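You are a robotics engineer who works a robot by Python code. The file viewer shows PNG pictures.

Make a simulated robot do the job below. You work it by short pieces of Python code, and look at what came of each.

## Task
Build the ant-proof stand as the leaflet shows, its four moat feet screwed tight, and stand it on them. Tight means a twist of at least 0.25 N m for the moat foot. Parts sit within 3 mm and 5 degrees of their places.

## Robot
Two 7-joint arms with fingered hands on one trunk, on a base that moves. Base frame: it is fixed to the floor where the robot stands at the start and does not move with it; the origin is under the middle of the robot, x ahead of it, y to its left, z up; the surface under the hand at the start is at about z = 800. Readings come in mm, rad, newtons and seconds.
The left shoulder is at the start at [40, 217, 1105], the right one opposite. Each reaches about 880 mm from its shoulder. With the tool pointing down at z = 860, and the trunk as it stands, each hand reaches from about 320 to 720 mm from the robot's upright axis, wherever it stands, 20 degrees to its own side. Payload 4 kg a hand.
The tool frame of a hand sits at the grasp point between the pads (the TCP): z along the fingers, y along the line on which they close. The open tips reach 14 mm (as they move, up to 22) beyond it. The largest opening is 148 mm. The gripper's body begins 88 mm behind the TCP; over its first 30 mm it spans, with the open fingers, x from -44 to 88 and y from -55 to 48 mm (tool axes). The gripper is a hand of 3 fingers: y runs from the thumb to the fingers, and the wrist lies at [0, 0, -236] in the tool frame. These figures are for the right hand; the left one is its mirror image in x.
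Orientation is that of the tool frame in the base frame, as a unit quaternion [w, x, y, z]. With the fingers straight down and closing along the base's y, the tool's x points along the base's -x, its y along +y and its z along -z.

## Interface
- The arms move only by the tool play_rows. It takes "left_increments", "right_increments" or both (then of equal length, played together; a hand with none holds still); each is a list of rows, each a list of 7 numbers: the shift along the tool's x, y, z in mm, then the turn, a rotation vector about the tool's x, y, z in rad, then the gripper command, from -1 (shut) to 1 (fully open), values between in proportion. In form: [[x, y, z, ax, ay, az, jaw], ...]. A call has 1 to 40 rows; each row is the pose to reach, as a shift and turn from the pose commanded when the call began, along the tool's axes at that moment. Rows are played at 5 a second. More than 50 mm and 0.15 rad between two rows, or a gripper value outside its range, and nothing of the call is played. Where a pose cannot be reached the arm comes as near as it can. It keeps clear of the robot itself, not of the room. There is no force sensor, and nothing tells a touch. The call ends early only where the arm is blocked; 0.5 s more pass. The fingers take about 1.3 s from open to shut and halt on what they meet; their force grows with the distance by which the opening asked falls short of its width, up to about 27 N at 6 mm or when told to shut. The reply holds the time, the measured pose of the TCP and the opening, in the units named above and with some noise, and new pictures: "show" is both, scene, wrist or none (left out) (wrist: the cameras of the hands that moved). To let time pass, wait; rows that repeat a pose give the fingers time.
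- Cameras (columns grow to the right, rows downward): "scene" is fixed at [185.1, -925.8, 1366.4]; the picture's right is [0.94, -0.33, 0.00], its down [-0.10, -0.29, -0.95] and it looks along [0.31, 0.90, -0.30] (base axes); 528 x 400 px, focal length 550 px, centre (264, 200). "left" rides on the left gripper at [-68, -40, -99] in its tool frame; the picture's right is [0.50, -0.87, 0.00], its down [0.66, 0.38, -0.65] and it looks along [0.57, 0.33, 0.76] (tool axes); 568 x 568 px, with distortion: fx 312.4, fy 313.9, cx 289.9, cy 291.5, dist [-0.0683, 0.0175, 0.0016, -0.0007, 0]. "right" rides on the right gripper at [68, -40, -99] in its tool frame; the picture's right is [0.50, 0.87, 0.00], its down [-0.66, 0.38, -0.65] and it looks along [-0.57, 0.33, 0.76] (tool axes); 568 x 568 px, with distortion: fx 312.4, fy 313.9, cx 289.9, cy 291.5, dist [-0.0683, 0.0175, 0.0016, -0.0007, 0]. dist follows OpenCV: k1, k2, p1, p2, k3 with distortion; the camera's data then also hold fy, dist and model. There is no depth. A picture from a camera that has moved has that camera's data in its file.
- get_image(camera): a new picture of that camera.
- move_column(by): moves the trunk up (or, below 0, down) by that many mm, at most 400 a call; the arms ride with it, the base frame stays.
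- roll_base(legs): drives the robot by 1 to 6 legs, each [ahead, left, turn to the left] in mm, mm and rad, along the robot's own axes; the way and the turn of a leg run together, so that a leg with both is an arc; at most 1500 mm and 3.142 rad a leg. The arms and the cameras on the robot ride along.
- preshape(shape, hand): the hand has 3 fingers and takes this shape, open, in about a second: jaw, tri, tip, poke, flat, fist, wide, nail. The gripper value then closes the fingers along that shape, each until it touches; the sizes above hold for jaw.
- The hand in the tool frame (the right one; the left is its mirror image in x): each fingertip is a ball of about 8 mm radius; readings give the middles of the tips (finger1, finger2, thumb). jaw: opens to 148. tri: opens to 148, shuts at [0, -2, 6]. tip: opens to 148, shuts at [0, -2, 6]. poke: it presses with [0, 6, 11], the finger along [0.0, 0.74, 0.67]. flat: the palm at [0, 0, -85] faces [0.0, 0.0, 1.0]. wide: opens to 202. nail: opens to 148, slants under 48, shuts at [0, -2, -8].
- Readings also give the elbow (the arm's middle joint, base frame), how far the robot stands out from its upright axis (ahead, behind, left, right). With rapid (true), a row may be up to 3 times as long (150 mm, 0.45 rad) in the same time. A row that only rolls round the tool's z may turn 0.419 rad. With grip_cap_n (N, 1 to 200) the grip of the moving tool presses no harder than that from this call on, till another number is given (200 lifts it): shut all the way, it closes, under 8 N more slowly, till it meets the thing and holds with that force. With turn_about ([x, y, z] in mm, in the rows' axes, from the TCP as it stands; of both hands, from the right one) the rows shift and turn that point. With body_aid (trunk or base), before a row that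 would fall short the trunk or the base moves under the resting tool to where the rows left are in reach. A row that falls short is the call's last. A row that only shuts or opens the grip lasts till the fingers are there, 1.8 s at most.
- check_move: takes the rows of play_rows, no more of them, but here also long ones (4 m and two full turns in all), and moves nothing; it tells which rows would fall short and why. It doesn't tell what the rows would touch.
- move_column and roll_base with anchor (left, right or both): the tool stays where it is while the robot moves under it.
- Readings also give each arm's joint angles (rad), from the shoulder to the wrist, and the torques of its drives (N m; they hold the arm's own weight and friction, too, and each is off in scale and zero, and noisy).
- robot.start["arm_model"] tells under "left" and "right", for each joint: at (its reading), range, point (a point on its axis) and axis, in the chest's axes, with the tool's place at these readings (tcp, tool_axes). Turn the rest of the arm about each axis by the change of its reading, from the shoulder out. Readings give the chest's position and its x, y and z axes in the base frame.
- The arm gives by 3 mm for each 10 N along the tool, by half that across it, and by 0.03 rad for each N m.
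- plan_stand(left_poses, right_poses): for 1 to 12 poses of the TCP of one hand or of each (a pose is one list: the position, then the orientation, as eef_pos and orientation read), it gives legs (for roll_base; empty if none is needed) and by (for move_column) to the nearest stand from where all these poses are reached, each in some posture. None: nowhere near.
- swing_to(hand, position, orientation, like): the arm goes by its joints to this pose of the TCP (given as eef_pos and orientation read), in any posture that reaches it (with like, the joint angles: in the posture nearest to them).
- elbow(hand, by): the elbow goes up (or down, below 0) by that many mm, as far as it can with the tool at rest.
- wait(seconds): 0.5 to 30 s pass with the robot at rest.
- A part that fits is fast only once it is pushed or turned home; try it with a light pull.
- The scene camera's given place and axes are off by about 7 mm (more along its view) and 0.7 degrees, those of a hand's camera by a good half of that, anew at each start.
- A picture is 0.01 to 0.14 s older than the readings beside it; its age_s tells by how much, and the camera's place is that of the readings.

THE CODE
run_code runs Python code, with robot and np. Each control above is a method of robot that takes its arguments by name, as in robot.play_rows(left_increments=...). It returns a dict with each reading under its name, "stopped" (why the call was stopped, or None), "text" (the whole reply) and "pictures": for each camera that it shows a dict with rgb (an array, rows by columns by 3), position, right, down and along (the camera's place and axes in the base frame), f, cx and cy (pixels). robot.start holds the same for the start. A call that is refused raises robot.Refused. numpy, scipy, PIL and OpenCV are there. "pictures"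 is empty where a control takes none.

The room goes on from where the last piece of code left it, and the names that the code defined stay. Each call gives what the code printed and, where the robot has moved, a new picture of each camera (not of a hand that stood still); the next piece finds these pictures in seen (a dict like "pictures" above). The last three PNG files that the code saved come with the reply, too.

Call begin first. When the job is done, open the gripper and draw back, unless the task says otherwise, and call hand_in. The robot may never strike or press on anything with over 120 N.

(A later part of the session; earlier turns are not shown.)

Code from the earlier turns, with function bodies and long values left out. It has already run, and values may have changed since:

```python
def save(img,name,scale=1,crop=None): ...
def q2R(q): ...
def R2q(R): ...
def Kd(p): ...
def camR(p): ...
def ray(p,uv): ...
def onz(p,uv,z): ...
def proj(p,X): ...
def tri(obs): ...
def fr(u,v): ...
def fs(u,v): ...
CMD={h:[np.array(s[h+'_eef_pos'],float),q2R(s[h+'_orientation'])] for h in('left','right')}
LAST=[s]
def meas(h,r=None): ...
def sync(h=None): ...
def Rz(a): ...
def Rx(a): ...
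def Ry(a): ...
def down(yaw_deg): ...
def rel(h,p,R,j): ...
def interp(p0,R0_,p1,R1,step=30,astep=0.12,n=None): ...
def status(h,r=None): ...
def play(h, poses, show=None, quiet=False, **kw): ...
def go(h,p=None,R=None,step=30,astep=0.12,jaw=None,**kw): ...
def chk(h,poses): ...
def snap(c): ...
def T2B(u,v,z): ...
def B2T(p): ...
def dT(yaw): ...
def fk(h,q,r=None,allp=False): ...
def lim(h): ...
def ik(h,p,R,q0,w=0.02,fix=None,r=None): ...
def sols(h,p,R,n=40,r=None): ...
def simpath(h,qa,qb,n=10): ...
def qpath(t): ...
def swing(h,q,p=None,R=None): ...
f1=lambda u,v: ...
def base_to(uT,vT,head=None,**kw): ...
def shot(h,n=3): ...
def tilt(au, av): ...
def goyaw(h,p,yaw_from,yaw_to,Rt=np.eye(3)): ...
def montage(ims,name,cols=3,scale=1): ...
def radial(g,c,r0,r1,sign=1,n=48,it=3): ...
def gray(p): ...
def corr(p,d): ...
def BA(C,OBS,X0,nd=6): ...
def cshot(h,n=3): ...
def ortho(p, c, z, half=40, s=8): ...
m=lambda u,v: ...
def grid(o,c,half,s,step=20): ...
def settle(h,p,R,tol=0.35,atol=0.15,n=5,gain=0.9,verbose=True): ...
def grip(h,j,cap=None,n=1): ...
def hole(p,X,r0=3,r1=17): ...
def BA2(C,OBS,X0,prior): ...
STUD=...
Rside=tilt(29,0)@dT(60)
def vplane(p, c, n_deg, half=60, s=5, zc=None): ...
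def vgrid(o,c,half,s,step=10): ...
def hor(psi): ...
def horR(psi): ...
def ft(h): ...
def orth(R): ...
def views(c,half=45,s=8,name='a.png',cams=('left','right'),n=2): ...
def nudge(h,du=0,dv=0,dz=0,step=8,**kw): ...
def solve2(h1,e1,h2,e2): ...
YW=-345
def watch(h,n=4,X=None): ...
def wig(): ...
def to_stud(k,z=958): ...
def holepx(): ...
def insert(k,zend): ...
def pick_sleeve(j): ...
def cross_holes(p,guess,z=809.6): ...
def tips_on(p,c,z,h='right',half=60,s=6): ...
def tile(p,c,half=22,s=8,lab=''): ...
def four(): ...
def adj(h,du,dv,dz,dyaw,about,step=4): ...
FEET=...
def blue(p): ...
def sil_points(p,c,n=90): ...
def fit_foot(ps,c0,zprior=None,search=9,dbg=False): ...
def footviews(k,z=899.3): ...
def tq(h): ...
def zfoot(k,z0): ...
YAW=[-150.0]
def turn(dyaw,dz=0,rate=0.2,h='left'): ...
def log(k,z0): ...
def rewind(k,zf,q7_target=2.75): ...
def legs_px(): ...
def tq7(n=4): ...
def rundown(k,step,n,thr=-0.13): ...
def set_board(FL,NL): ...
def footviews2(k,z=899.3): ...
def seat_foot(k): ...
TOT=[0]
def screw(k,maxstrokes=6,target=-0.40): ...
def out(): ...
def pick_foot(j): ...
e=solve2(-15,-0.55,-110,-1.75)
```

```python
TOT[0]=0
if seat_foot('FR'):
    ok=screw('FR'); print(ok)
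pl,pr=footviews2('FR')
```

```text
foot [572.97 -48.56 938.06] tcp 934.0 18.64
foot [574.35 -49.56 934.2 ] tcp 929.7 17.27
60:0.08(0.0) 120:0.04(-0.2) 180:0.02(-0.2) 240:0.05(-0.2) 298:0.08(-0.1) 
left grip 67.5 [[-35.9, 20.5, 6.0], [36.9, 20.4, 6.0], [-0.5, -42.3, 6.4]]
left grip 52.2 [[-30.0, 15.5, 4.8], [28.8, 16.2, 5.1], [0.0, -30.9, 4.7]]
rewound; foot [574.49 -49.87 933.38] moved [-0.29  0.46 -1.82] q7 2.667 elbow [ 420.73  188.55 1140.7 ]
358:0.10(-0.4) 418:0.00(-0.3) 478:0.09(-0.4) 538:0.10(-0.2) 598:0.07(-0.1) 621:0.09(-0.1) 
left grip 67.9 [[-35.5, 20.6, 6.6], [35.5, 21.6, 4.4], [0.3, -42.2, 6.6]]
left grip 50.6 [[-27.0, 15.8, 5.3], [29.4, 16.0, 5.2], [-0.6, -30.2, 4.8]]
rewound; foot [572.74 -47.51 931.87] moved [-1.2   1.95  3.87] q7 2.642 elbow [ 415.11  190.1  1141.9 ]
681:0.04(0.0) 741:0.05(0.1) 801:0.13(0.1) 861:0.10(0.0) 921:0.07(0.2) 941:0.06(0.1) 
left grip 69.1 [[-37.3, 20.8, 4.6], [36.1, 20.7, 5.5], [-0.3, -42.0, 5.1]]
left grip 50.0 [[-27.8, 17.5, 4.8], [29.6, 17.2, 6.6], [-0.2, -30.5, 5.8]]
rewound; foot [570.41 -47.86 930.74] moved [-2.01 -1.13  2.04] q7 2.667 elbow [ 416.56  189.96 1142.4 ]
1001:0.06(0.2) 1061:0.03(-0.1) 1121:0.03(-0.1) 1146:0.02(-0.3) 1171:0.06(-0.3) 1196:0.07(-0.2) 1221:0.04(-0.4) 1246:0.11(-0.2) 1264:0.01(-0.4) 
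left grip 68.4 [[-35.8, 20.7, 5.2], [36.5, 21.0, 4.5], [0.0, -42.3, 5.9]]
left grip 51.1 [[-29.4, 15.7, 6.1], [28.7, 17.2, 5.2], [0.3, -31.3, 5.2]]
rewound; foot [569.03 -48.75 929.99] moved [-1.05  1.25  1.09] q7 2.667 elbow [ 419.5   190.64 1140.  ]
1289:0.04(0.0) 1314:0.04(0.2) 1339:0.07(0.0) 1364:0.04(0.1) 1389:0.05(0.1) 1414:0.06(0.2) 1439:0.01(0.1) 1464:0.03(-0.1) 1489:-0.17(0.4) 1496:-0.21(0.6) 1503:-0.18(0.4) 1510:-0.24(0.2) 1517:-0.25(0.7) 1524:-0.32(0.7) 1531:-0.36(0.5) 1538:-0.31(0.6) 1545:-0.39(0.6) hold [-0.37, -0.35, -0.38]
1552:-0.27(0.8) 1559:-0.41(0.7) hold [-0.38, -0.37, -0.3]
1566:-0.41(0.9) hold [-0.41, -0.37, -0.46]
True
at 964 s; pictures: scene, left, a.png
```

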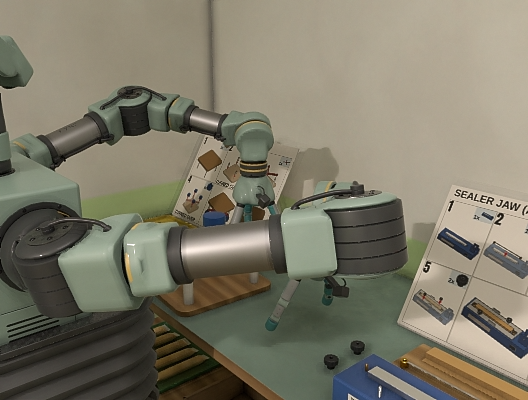

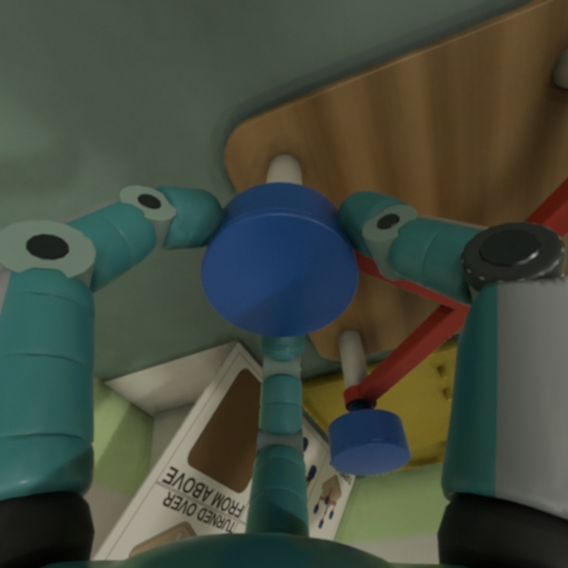

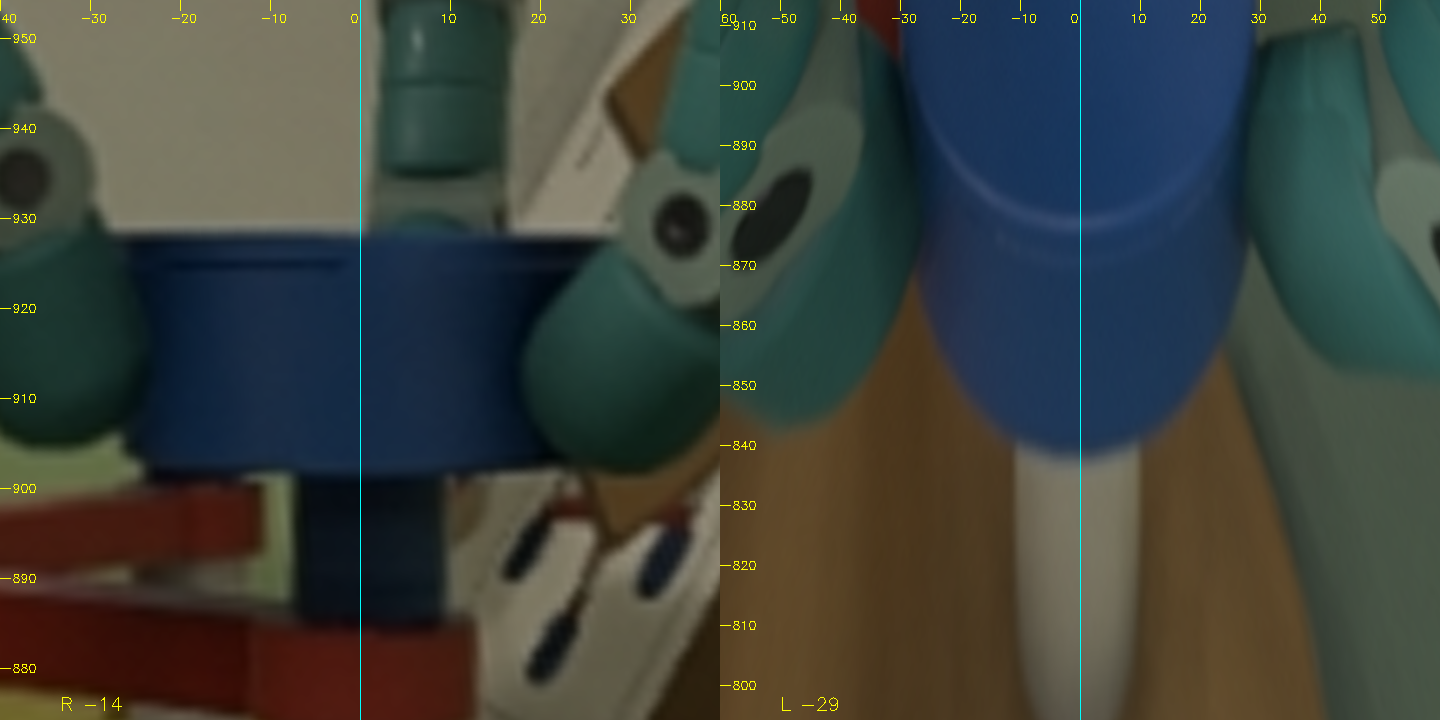

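```python
grip('left',-0.05); print(tq7(2))
nudge('left',0,0,70,step=15); grip('left',1)
go('left',T2B(490,-10,1060),dT(-420)); pa=cshot('left')
go('left',T2B(530,40,1060),dT(-330)); pb=cshot('left')
montage([grid(ortho(p,(495,35),928,140,2.6),(495,35),140,2.6) for p in (pa,pb)],'a.png',cols=2)
```

```text
left grip 70.3 [[-36.5, 22.5, 6.3], [36.6, 21.6, 5.3], [0.3, -43.3, 4.8]]
[0.12, 0.06]
left t 968.7 pos [547.7 162.  989.5] err [-1.26 -2.27  3.26] rerr(deg) [-0.17  0.38 -0.04] w 70.4 q [ 2.03  0.18 -1.91  1.27 -1.62  1.78 -2.64] stop None
left grip 147.5 [[-71.2, 41.0, 5.8], [71.1, 40.9, 6.3], [0.2, -82.5, 6.3]]
left t 971.6 pos [ 457.5  168.5 1062.7] err [-2.66 -0.18  2.7 ] rerr(deg) [ 0.    0.   -0.09] w 147.2 q [ 2.21  0.35 -1.84  1.59 -1.57  1.87 -2.06] stop None
left t 974.9 pos [ 477.6  229.5 1061.9] err [-1.67 -0.29  1.9 ] rerr(deg) [-0.25  0.26 -0.37] w 147.2 q [ 2.19  0.41 -1.89  1.47 -1.64  1.94 -0.7 ] stop None
at 975 s; pictures: scene, left, a.png
```

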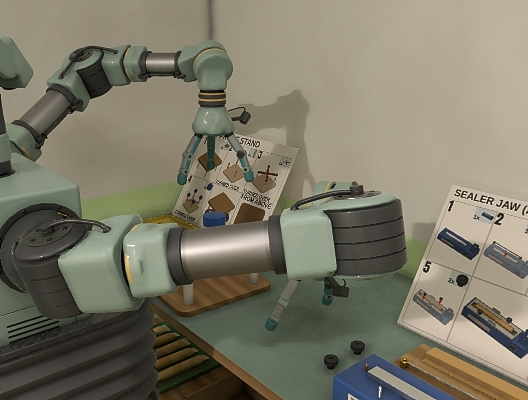

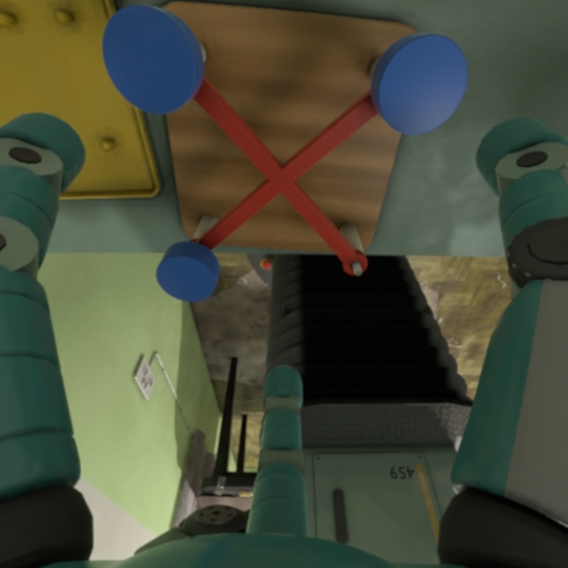

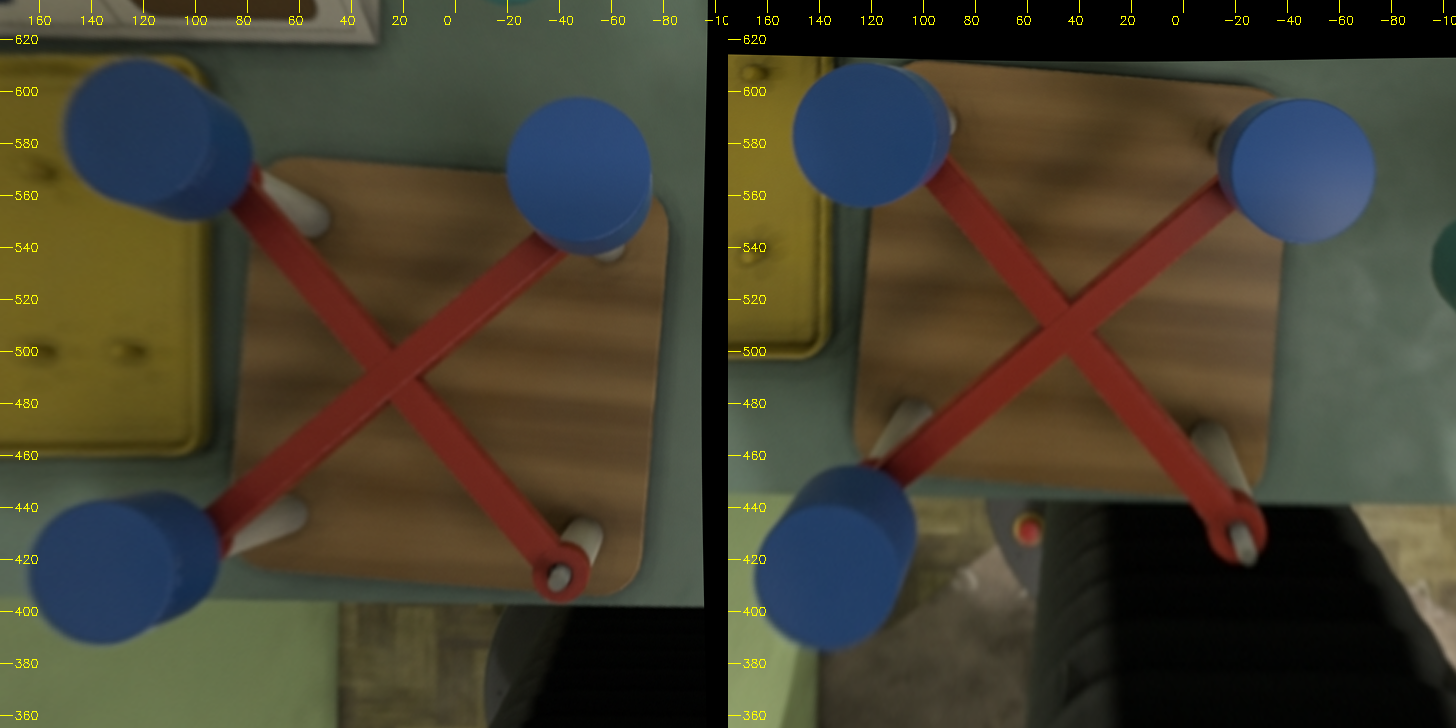

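```python
FLn=fit_foot([pa,pb],np.r_[583.5,123,928],zprior=928,dbg=True); NLn=fit_foot([pa,pb],np.r_[414,136.5,928],zprior=928,dbg=True)
set_board(FLn[:2],NLn[:2])
grip('left',-0.05)
go('left',T2B(540,300,990),dT(YW)); out()
r=robot.elbow(hand='left',by=60); LAST[0]=r; status('left'); out()
go('left',T2B(515,390,965),dT(YW),step=20); out()
r=robot.elbow(hand='left',by=30); LAST[0]=r; status('left'); out()
if pick_foot(3):
    go('left',T2B(510,430,900),step=15); go('left',T2B(520,330,990),step=15); out()
    go('left',T2B(500,130,1000),dT(-270),step=15,astep=0.1); out()
    go('left',T2B(STUD['NR'][0]+1,STUD['NR'][1]+2,995),dT(-185),step=15,astep=0.1); ft('left'); YAW[0]=-185
    pl=cshot('left'); pr=cshot('right')
    montage([tile(pr,STUD['NR']+[0,0,40],60,6,'R'),tile(pl,STUD['NR']-[0,0,15],60,6,'L')],'b.png',cols=2)
```

```text
fit [583.21 122.78 928.  ] n [110, 95] med 0.7785230854958114
fit [413.68 136.99 928.  ] n [110, 110] med 0.5127069522994859
{'NR': array([399.42, -32.71, 899.3 ]), 'FR': array([569.03, -46.93, 899.3 ]), 'NL': array([413.64, 136.99, 899.3 ]), 'FL': array([583.25, 122.78, 899.3 ])}
left grip 70.4 [[-36.5, 21.1, 5.7], [36.9, 21.5, 5.3], [0.6, -42.8, 5.9]]
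left t 980.4 pos [393.5 475.3 991.8] err [-0.64 -0.36  1.8 ] rerr(deg) [-0.07 -0.14  0.06] w 71.0 q [ 2.2   0.88 -2.13  1.47 -1.8   1.89 -1.44] stop None
   leftmost v 482.5330817435625 elbow [ 277.34  401.91 1221.1 ]
left t 981.8 pos [393.2 474.5 991.7] err [-0.94 -1.16  1.7 ] rerr(deg) [-0.   -0.   -0.05] w 71.0 q [ 2.39  0.75 -2.53  1.46 -1.44  1.61 -1.43] stop None
   leftmost v 454.5330817435625 elbow [ 268.41  374.05 1271.4 ]
left t 983.3 pos [337.2 549.8 965.6] err [-0.95 -0.63  0.6 ] rerr(deg) [-0.11 -0.04 -0.08] w 71.0 q [ 2.29  1.01 -2.32  1.43 -1.78  1.83 -1.62] stop None
   leftmost v 512.5330817435624 elbow [ 234.88  436.71 1213.  ]
left t 984.3 pos [337.  549.7 965.7] err [-1.15 -0.73  0.7 ] rerr(deg) [-0.11 -0.04 -0.08] w 71.0 q [ 2.39  0.95 -2.54  1.43 -1.61  1.69 -1.6 ] stop None
   leftmost v 501.5330817435625 elbow [ 233.05  425.4  1237.3 ]
left t 985.5 pos [306.9 593.1 952. ] err [-1.   -1.35  2.  ] rerr(deg) [-0.22 -0.07 -0.08] w 71.0 q [ 2.31  1.07 -2.41  1.35 -1.77  1.8  -1.75] stop None
   leftmost v 526.5330817435624 elbow [ 219.26  447.85 1200.1 ]
elbow too near the wall
at 986 s; pictures: scene, left
```

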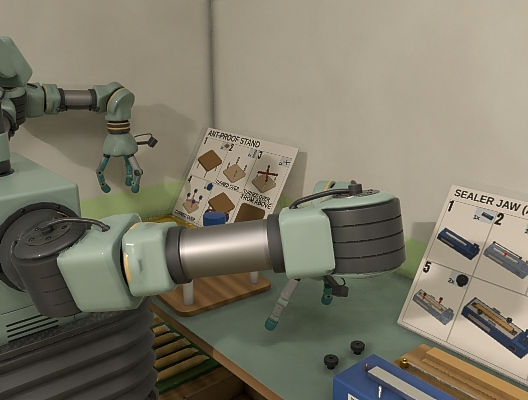

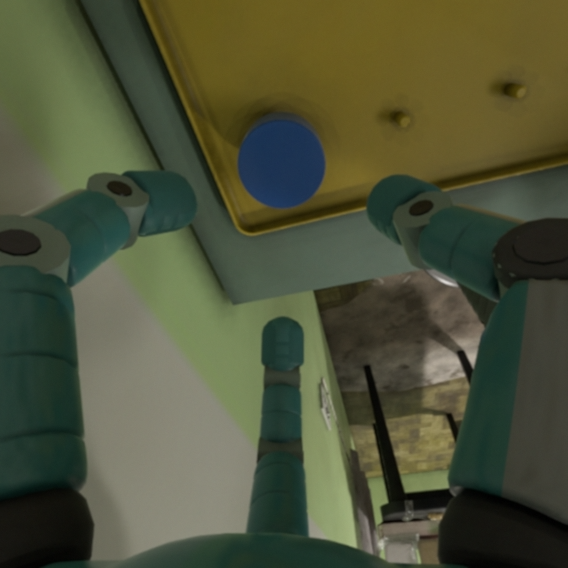

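```python
keep={h:[CMD[h][0].copy(),CMD[h][1].copy()] for h in CMD}
r=base_to(20,-147,anchor='both'); out()
for h in keep: print(h,B2T(meas(h)[0]),B2T(keep[h][0]))
print(fit_foot([cshot('left')],FEET[3],zprior=850,dbg=True))
pr=cshot('right'); print(fit_foot([pr],np.r_[STUD['FR'][:2],928],dbg=True))
```

```text
base [  19.24 -148.32    0.  ] 0.37 None chest axes: [[0.9329, 0.36, -0.0043], [-0.36, 0.9329, -0.0018], [0.0033, 0.0032, 1.0]] elbows [ 226.6  375.  1194.1] [ 342.46 -588.93 1152.8 ]
   leftmost v 505.6806725928161 elbow [ 226.6  375.  1194.1]
left [501.76 441.81 951.4 ] [502.8 442.  950. ]
right [ 491.85 -242.1   885.7 ] [ 492. -240.  885.]
fit [505.14 442.06 850.  ] n [84] med 0.09464383351932856
[505.14 442.06 850.  ]
fit [572.93 -37.17 928.91] n [90] med 0.28310315900360605
[572.93 -37.17 928.91]
at 988 s; pictures: scene
```

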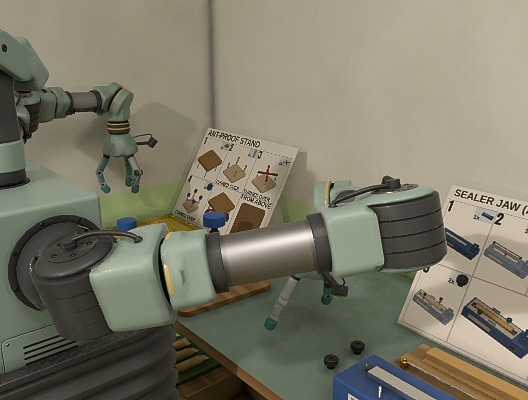

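```python
if pick_foot(3):
    go('left',T2B(510,430,900),step=15); go('left',T2B(520,330,990),step=15); out()
    go('left',T2B(500,130,1000),dT(-270),step=15,astep=0.1); out()
    go('left',T2B(STUD['NR'][0]+1,STUD['NR'][1]+2,995),dT(-180),step=15,astep=0.1); ft('left'); YAW[0]=-180
    pl=cshot('left'); pr=cshot('right')
    montage([tile(pr,STUD['NR']+[0,0,40],60,6,'R'),tile(pl,STUD['NR']-[0,0,15],60,6,'L')],'b.png',cols=2)
```

```text
left t 988.8 pos [308.4 593.1 948.5] err [ 0.5  -1.35 -1.5 ] rerr(deg) [-0.11 -0.04 -0.08] w 71.0 q [ 2.26  1.06 -2.44  1.08 -1.75  1.83 -2.02] stop None
   leftmost v 504.81016683862197 elbow [ 227.06  375.9  1190.7 ]
left t 990.2 pos [310.2 594.8 884.2] err [ 0.8  -1.31 -0.8 ] rerr(deg) [-0.11 -0.04 -0.08] w 71.0 q [ 1.99  1.14 -2.16  1.12 -1.87  1.76 -1.94] stop None
   leftmost v 504.81016683862197 elbow [ 227.56  389.87 1146.3 ]
fit [504.82 443.51 847.15] n [76] med 0.18156053186018423
offset [-0.25  2.02]
left t 991.7 pos [309.  596.7 842.7] err [ 0.57 -1.2  -0.3 ] rerr(deg) [-0.11 -0.04 -0.08] w 71.0 q [ 1.88  1.15 -2.13  1.12 -1.83  1.65 -1.89] stop None
   leftmost v 506.81016683862197 elbow [ 230.84  389.45 1124.5 ]
left grip 52.2 [[-26.9, 15.1, 5.4], [27.6, 16.2, 4.6], [-0.3, -32.0, 4.3]]
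left t 995.3 pos [309.3 597.7 864.6] err [ 0.87 -0.2  -0.4 ] rerr(deg) [-0.11 -0.04 -0.08] w 52.2 q [ 1.93  1.15 -2.14  1.11 -1.85  1.71 -1.92] stop None
   w 52.2 [[-27.4, 15.6, 5.3], [27.6, 16.2, 4.6], [-0.3, -32.0, 4.3]]
left t 996.4 pos [319.9 585.4 899.7] err [ 0.94 -0.49 -0.3 ] rerr(deg) [-0.11 -0.04 -0.08] w 51.6 q [ 2.02  1.13 -2.15  1.15 -1.89  1.8  -1.92] stop None
left t 998.8 pos [364.5 494.8 988.4] err [-0.11 -1.55 -1.6 ] rerr(deg) [-0.11 -0.04 -0.08] w 51.6 q [ 2.2   1.03 -2.12  1.35 -1.94  2.   -1.73] stop None
   leftmost v 441.81016683862197 elbow [ 238.41  366.21 1198.9 ]
left t 1002.5 pos [420.  301.1 998.7] err [ 1.38 -1.65 -1.3 ] rerr(deg) [ 0.13  0.19 -0.27] w 51.9 q [ 2.04  0.85 -1.77  1.75 -1.94  2.05  0.19] stop None
   leftmost v 396.81016683862197 elbow [ 299.27  321.34 1200.  ]
left t 1006.5 pos [385.5 115.6 993.9] err [ 1.28 -1.24 -1.1 ] rerr(deg) [ 0.07  0.25 -0.21] w 51.8 q [ 1.83  0.57 -1.38  2.1  -1.97  2.17  2.39] stop None
   w 51.8 [[-27.4, 15.6, 5.3], [28.3, 17.2, 5.0], [0.2, -32.0, 4.9]]
at 1006 s; pictures: scene, left, a.png, b.png
```

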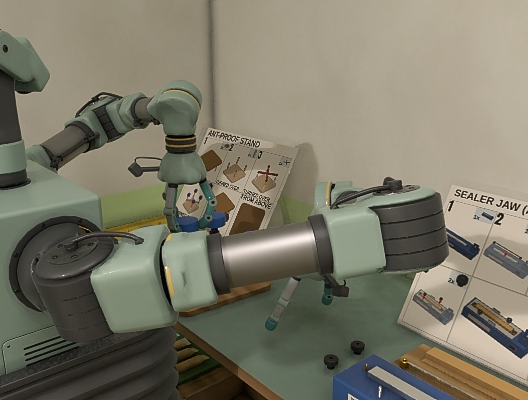

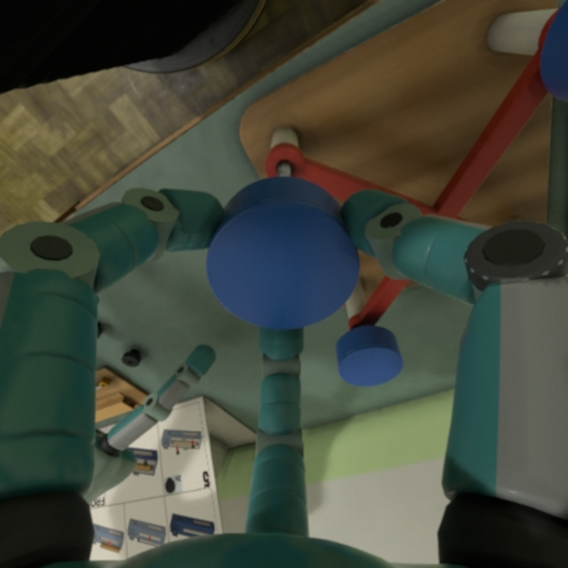

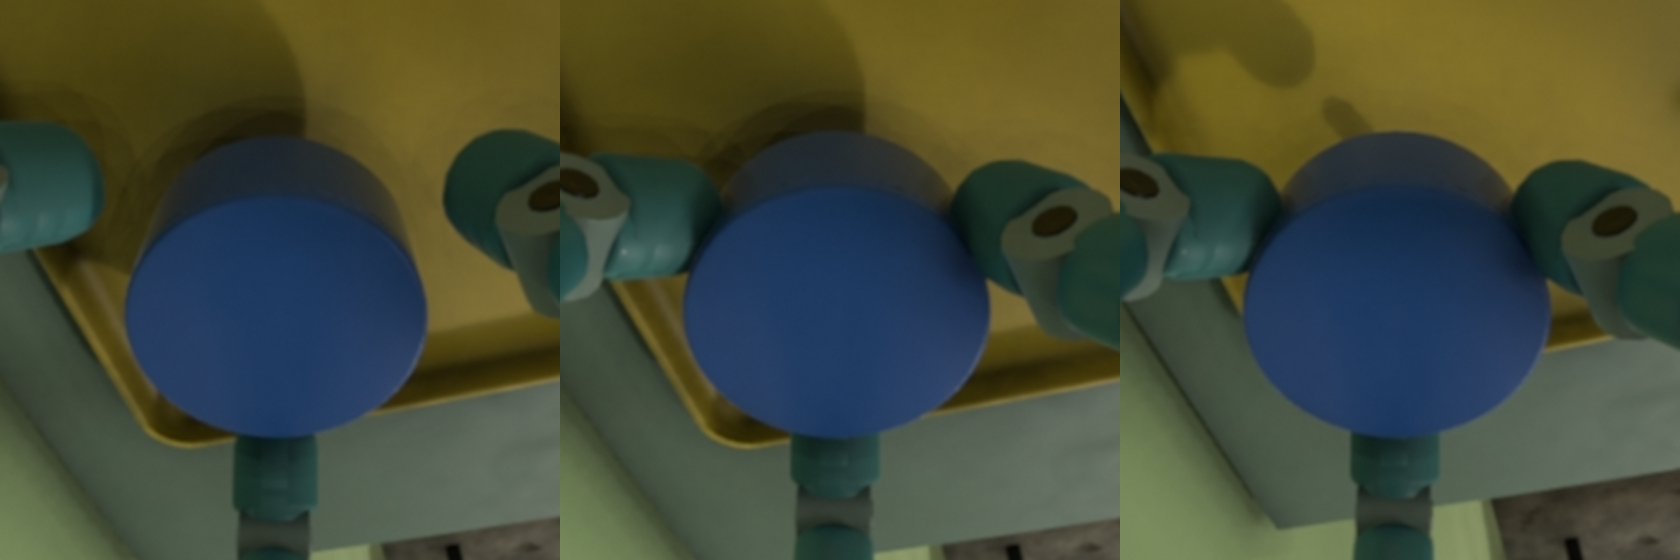

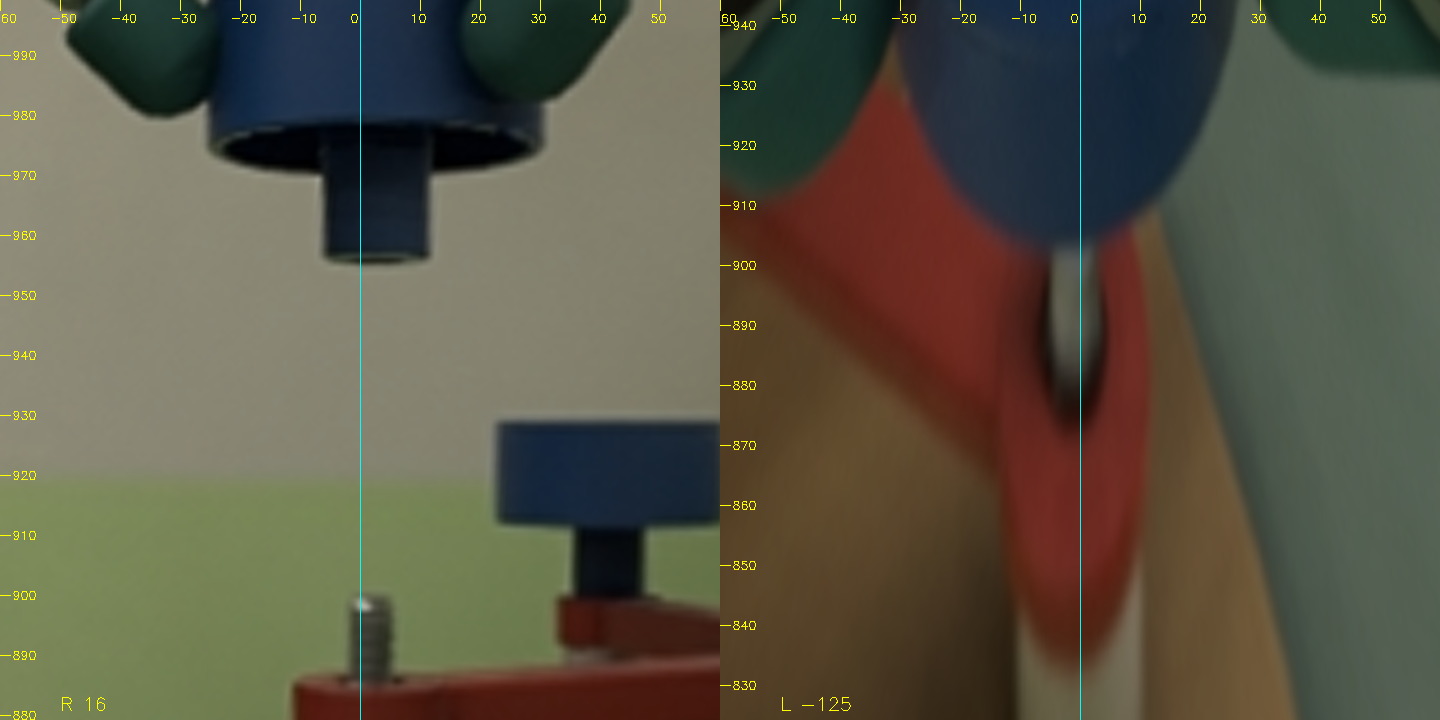

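```python
e=solve2(16,1.1,-125,-1.7); print(e)
STUD['NR'][:2]+=solve2(16,1.75,-125,-0.75)
go('left',CMD['left'][0]+T2B(-e[0],-e[1],-20),dT(-160),step=8); YAW[0]=-160
pl=cshot('left'); save(tile(pl,STUD['NR']-[0,0,25],60,6,'L'),'b.png')
nudge('left',0,0,-32,step=8)
pl,pr=footviews2('NR')
```

```text
[0.69 1.59]
left t 1007.7 pos [385.  113.5 972.8] err [ 0.84 -1.6  -2.2 ] rerr(deg) [-0.01  0.36 -0.08] w 51.8 q [ 1.76  0.57 -1.35  2.13 -2.04  2.19  2.76] stop None
left t 1009.0 pos [384.6 114.1 942.4] err [ 0.44 -1.   -0.6 ] rerr(deg) [-0.05  0.47 -0.08] w 51.8 q [ 1.69  0.57 -1.38  2.16 -2.08  2.15  2.79] stop None
at 1009 s; pictures: scene, left, b.png, a.png
```

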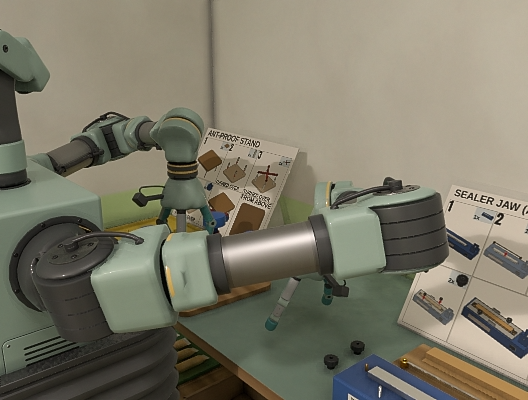

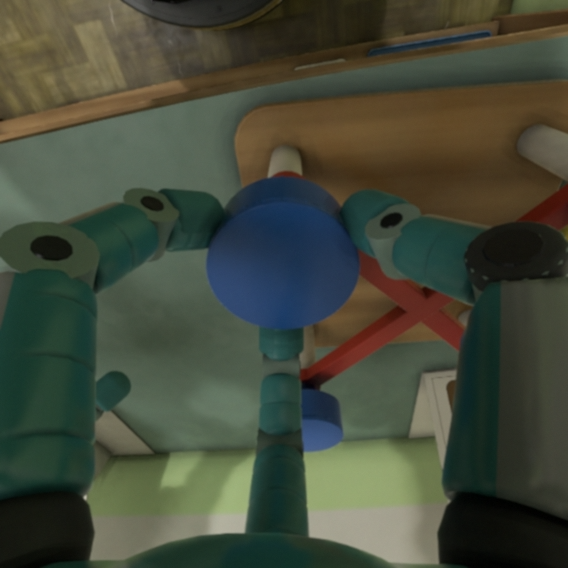

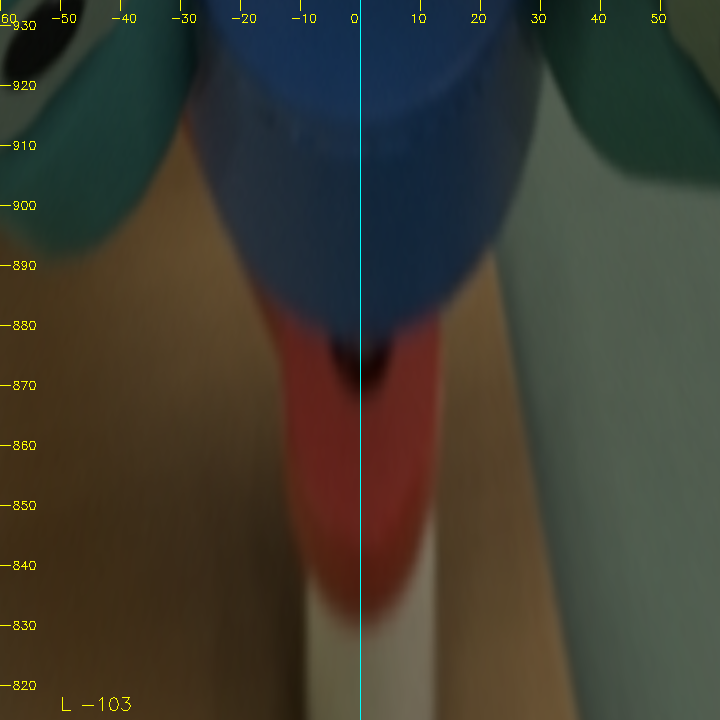

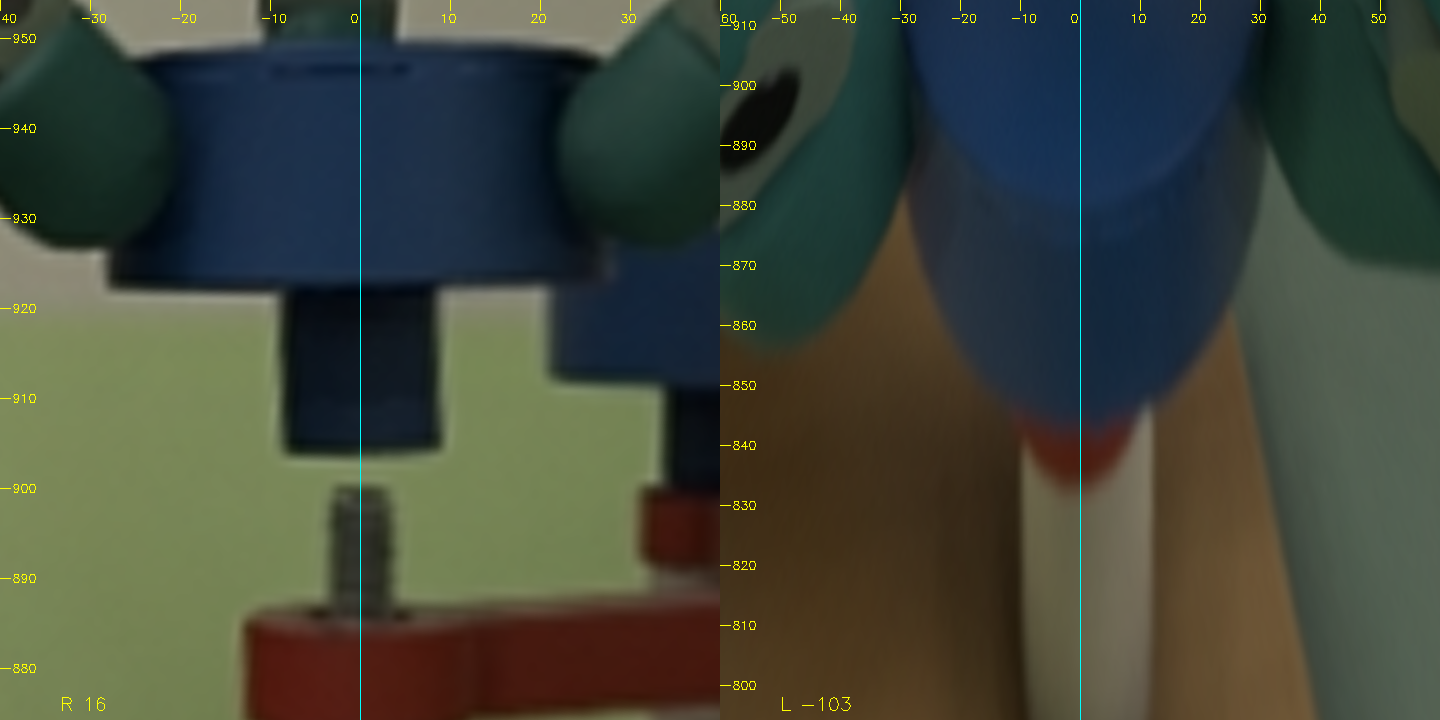

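```python
e=solve2(16,0.1,-103,0.6); nudge('left',-e[0],-e[1],-0.5)
TOT[0]=0
if seat_foot('NR'):
    ok=screw('NR'); print(ok)
pl,pr=footviews2('NR')
```

```text
left t 1009.8 pos [384.4 114.  941.2] err [ 0.77 -1.63 -1.3 ] rerr(deg) [-0.05  0.47 -0.08] w 51.8 q [ 1.69  0.58 -1.38  2.16 -2.09  2.15  2.79] stop None
foot [397.38 -31.   940.48] tcp 933.3 13.83
foot [398.21 -30.94 934.1 ] tcp 928.2 12.96
foot [398.88 -31.63 934.65] tcp 928.5 928.0 12.7
foot [398.94 -31.6  934.58] tcp 928.0 926.5 10.96
foot [399.43 -32.96 933.97] tcp 928.1 925.0 10.46
60:0.03(0.4) 120:0.00(0.3) 180:0.06(0.3) 240:0.02(0.2) 300:0.05(0.1) 334:0.02(0.3) 
left grip 67.4 [[-36.1, 21.0, 6.4], [35.9, 21.1, 5.7], [-0.1, -41.8, 6.4]]
left grip 51.7 [[-28.1, 16.9, 4.8], [26.7, 15.8, 5.4], [-0.1, -32.3, 5.4]]
rewound; foot [399.25 -32.34 932.57] moved [ 1.91 -0.42  4.57] q7 2.588 elbow [ 379.73  243.6  1130.5 ]
394:0.09(-0.1) 454:0.09(-0.4) 514:0.03(-0.2) 574:0.03(-0.1) 634:0.06(0.1) 655:0.04(-0.2) 
left grip 67.1 [[-36.6, 20.6, 5.2], [35.8, 20.6, 5.9], [0.1, -40.6, 6.2]]
left grip 53.0 [[-26.6, 15.2, 5.3], [29.9, 16.8, 5.3], [-0.3, -34.5, 4.7]]
rewound; foot [399.27 -33.65 931.13] moved [-1.9  -0.78  0.93] q7 2.601 elbow [ 378.78  241.72 1123.7 ]
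715:0.08(0.3) 775:0.04(0.3) 835:0.04(0.1) 895:0.08(0.1) 955:0.03(0.1) 977:0.04(-0.3) 
left grip 67.7 [[-36.6, 21.7, 5.2], [35.6, 20.1, 5.7], [0.2, -42.5, 6.2]]
left grip 51.4 [[-27.0, 16.1, 4.5], [29.5, 16.7, 5.2], [-0.2, -30.0, 5.2]]
rewound; foot [397.48 -33.02 930.45] moved [-2.83  2.31  2.55] q7 2.604 elbow [ 375.43  244.96 1127.3 ]
1037:0.02(0.3) 1097:-0.02(0.0) 1157:0.11(0.1) 1182:0.07(0.0) 1207:0.01(0.0) 1232:0.02(0.1) 1257:0.07(0.2) 1282:0.08(0.2) 1299:0.06(-0.1) 
left grip 68.9 [[-36.2, 20.9, 6.3], [36.3, 20.4, 5.2], [-0.3, -41.9, 5.1]]
left grip 51.3 [[-27.6, 15.9, 4.7], [28.7, 16.8, 6.4], [0.1, -31.9, 5.2]]
rewound; foot [394.31 -30.84 929.65] moved [-1.93  1.72  5.05] q7 2.604 elbow [ 376.19  250.78 1128.8 ]
1324:0.07(0.2) 1349:0.02(0.0) 1374:0.03(0.4) 1399:0.05(0.3) 1424:0.01(-0.0) 1449:-0.01(0.4) 1474:-0.01(0.6) 1499:-0.19(0.2) 1506:-0.19(0.4) 1513:-0.24(0.8) 1520:-0.28(0.5) 1527:-0.34(0.7) 1534:-0.43(0.8) hold [-0.4, -0.34, -0.29]
1541:-0.38(0.9) hold [-0.38, -0.34, -0.31]
1548:-0.42(1.2) hold [-0.37, -0.36, -0.37]
1555:-0.48(1.0) hold [-0.39, -0.45, -0.42]
True
at 1120 s; pictures: scene, left, a.png
```

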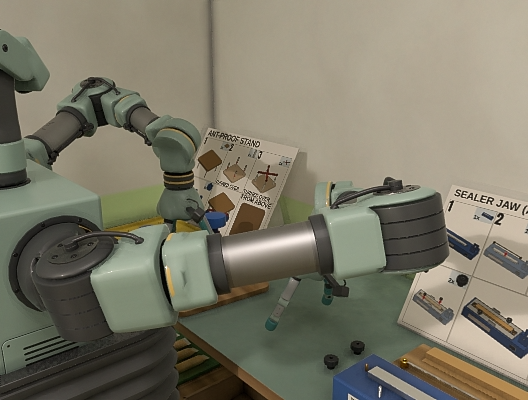

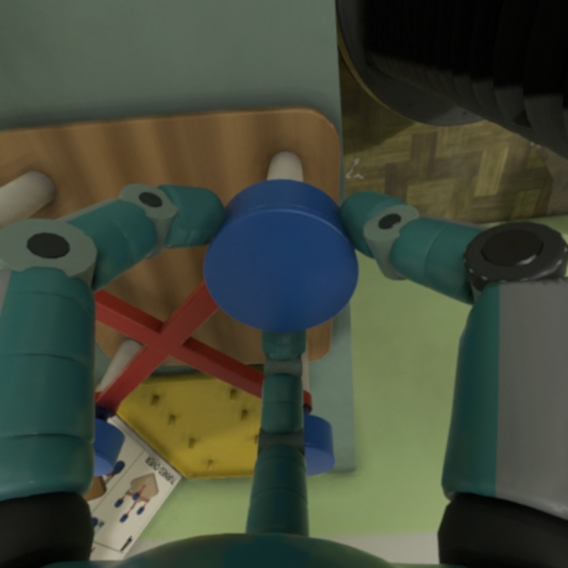

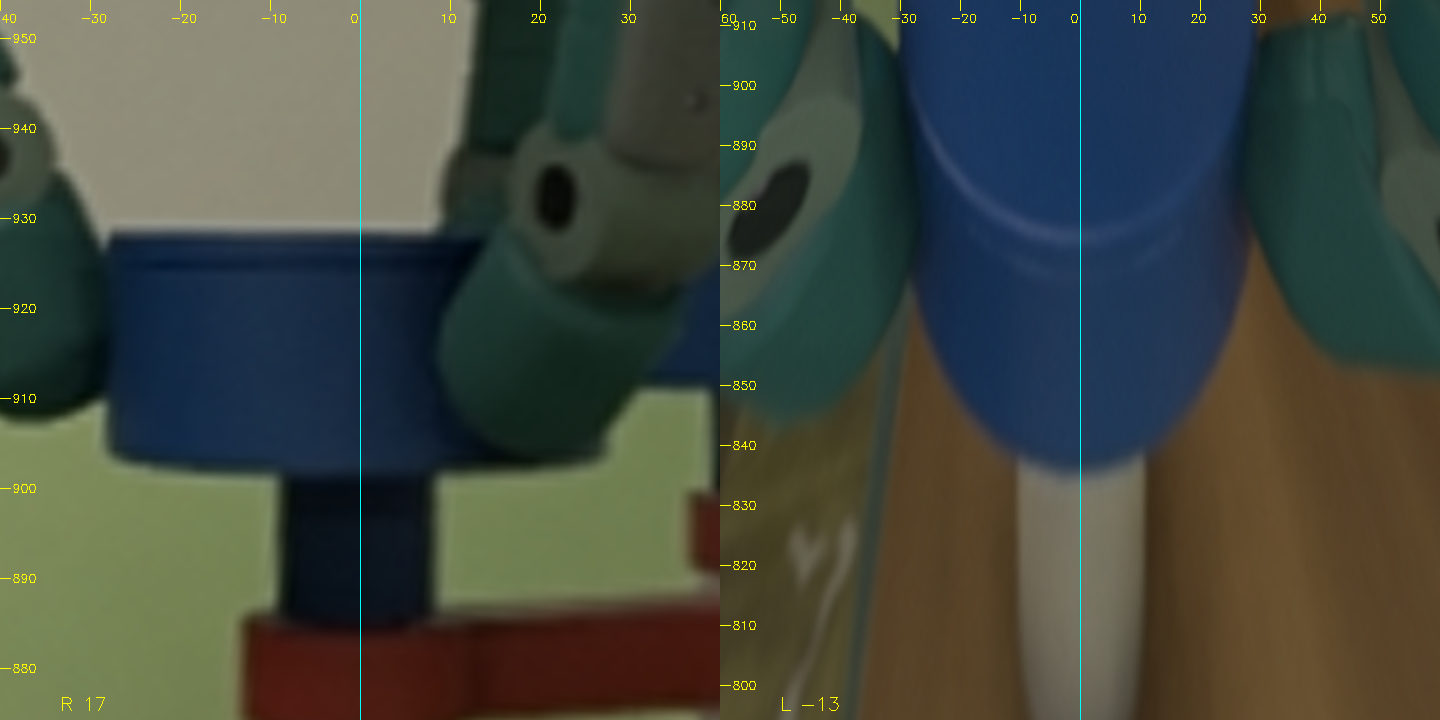

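```python
for i in range(4):
    r=go('left',CMD['left'][0]+T2B(10,-4.5,0),Rz(np.radians(1.4))@CMD['left'][1],step=4,quiet=True); print(r['left_joint torques'][6],B2T(meas('left')[0]))
grip('left',-0.05); nudge('left',0,0,70,step=15); grip('left',1)
go('left',T2B(520,-20,1060),dT(-420)); pa=cshot('left')
go('left',T2B(545,40,1060),dT(-330)); pb=cshot('left')
montage([grid(ortho(p,(520,35),928,140,2.6),(520,35),140,2.6) for p in (pa,pb)],'a.png',cols=2)
```

```text
-0.18 [400.66 -32.78 921.9 ]
-0.09 [411.74 -37.96 922.4 ]
0.04 [422.94 -43.08 921.6 ]
0.05 [431.45 -47.14 921.1 ]
left grip 69.2 [[-37.3, 20.8, 6.4], [37.6, 20.9, 6.1], [0.2, -42.5, 6.2]]
left t 1126.8 pos [423.2 112.8 990.5] err [ 1.21 -1.51 -2.2 ] rerr(deg) [ 0.36 -0.02 -0.18] w 69.7 q [ 2.11  0.5  -1.81  1.97 -1.66  1.73 -1.86] stop None
left grip 147.2 [[-70.5, 41.5, 5.9], [70.4, 40.9, 6.2], [-0.1, -81.5, 5.7]]
left t 1129.5 pos [ 491.2  169.  1056.9] err [-0.54 -1.26 -3.1 ] rerr(deg) [ 0.15  0.07 -0.2 ] w 146.9 q [ 2.2   0.44 -1.9   1.54 -1.63  1.91 -2.23] stop None
left t 1133.2 pos [ 494.3  234.1 1057.2] err [ 1.06 -1.14 -2.8 ] rerr(deg) [-0.1   0.21 -0.12] w 146.9 q [ 2.19  0.53 -1.94  1.44 -1.7   1.98 -0.86] stop None
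at 1133 s; pictures: scene, left, a.png
```

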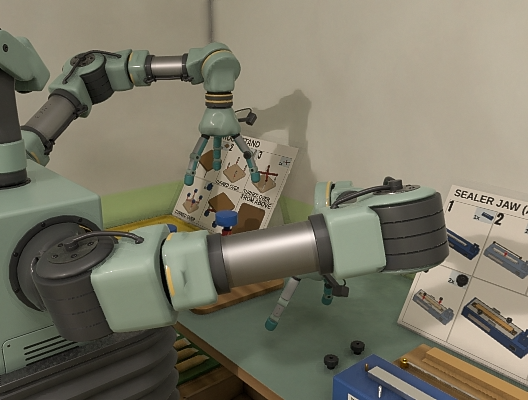

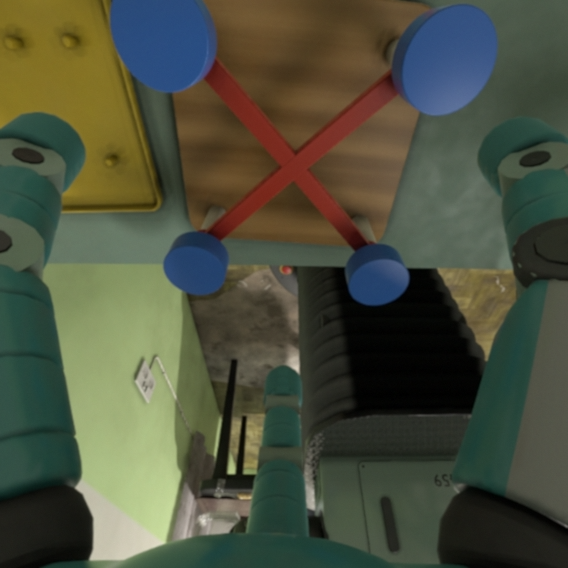

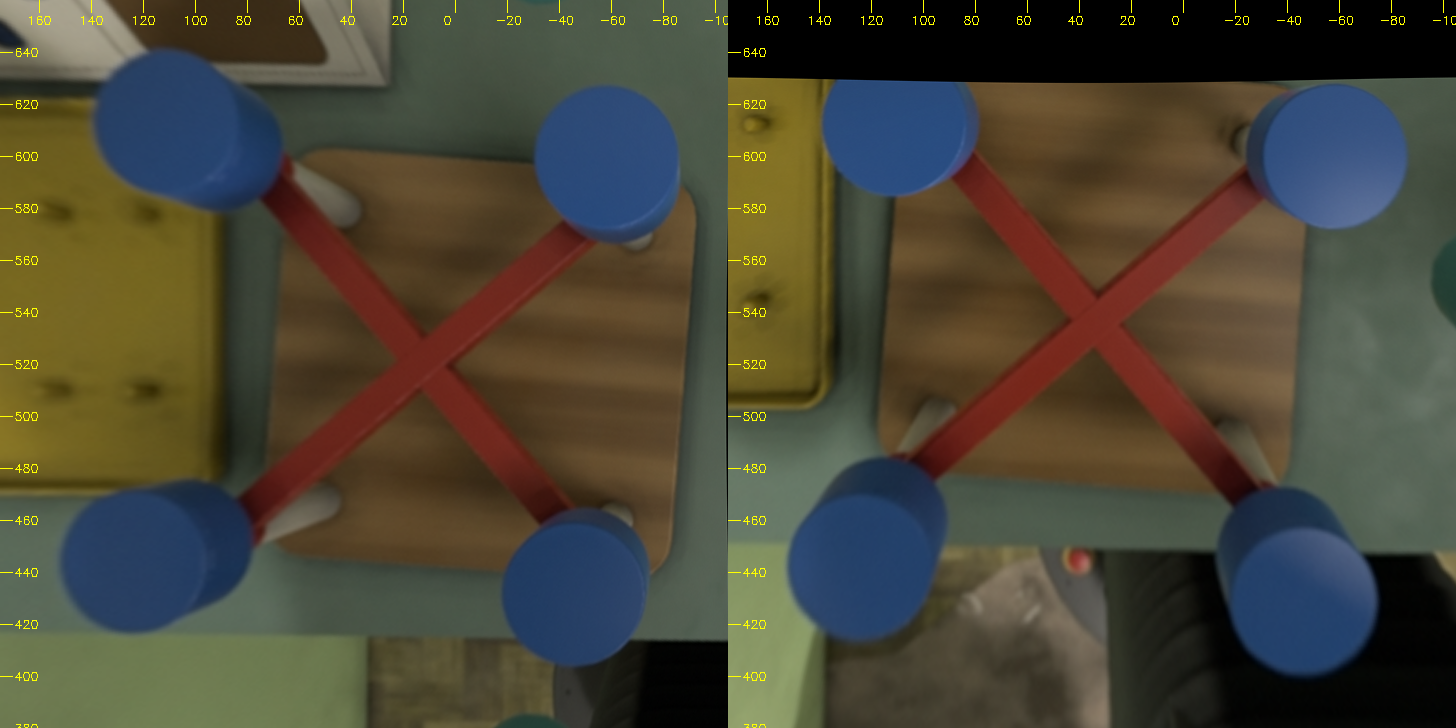

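```python
print(STUD)
status('left'); status('right')
```

```text
{'NR': array([394.31, -30.84, 899.3 ]), 'FR': array([569.03, -46.93, 899.3 ]), 'NL': array([413.64, 136.99, 899.3 ]), 'FL': array([583.25, 122.78, 899.3 ])}
left t 1133.2 pos [ 494.3  234.1 1057.2] err [ 1.06 -1.14 -2.8 ] rerr(deg) [-0.1   0.21 -0.12] w 146.9 q [ 2.19  0.53 -1.94  1.44 -1.7   1.98 -0.86] stop None
right t 1133.2 pos [546.7 -46.5 884.3] err [ 0.5  0.4 -1.4] rerr(deg) [0.2  0.13 0.09] w 146.6 q [ 1.83  0.73 -1.92  1.9  -1.46  1.05  1.25] stop None
at 1133 s; pictures: none, as the robot has not moved
```

```python
pa=cshot('left'); pb=cshot('right'); sc=snap('scene')
from PIL import Image
Image.fromarray(pa['rgb']).save('a.png'); Image.fromarray(pb['rgb']).save('b.png'); Image.fromarray(sc['rgb']).resize((1056,800),Image.LANCZOS).save('s.png')
F={}
for k,c in dict(FL=(613,110.5),NL=(443,124),FR=(600,-58.5),NR=(430,-46.5)).items():
    try:
        F[k]=fit_foot([pa,pb],[c[0],c[1],928],zprior=928,dbg=True)
    except Exception as e: print(k,e)
print(robot.start['arm_model']['right'])
```

```text
fit [611.75 110.97 928.  ] n [73, 72] med 0.17960502520838806
fit [441.2  124.38 928.  ] n [110, 51] med 0.32838437271047893
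fit [599.57 -58.76 928.  ] n [98, 86] med 0.583123667511381
fit [428.71 -46.78 928.  ] n [86, 80] med 0.7593613914010254
{'at': [2.23664, 0.02915, -1.62054, 1.18892, -1.72962, 2.22809, 1.9909], 'range': [[-1.15192, 2.96706], [-0.40143, 2.56563], [-2.56563, 2.56563], [0.03491, 2.51327], [-2.86234, 2.86234], [-2.86234, 2.86234], [-3.00197, 3.00197]], 'point': [[35.7, -148.4, 0.7], [35.7, -218.5, 0.6], [121.5, -221.8, 68.6], [323.5, -199.6, 226.6], [375.1, -130.2, 263.1], [439.7, 42.6, 303.4], [440.0, 42.9, 248.4]], 'axis': [[0.0, -1.0, -0.0018], [0.6208, 0.0014, -0.784], [0.7837, -0.0303, 0.6205], [-0.6189, 0.0483, 0.784], [0.3418, 0.9152, 0.2135], [-0.3489, 0.7932, -0.499], [0.0056, 0.0039, -1.0]], 'slides': [False, False, False, False, False, False, False], 'tcp': [441.0, 43.6, 67.8], 'tool_axes': [[-1.0, 0.002, -0.0056], [0.0019, 1.0, 0.0039], [0.0056, 0.0039, -1.0]]}
at 1133 s; pictures: a.png, b.png, s.png
```

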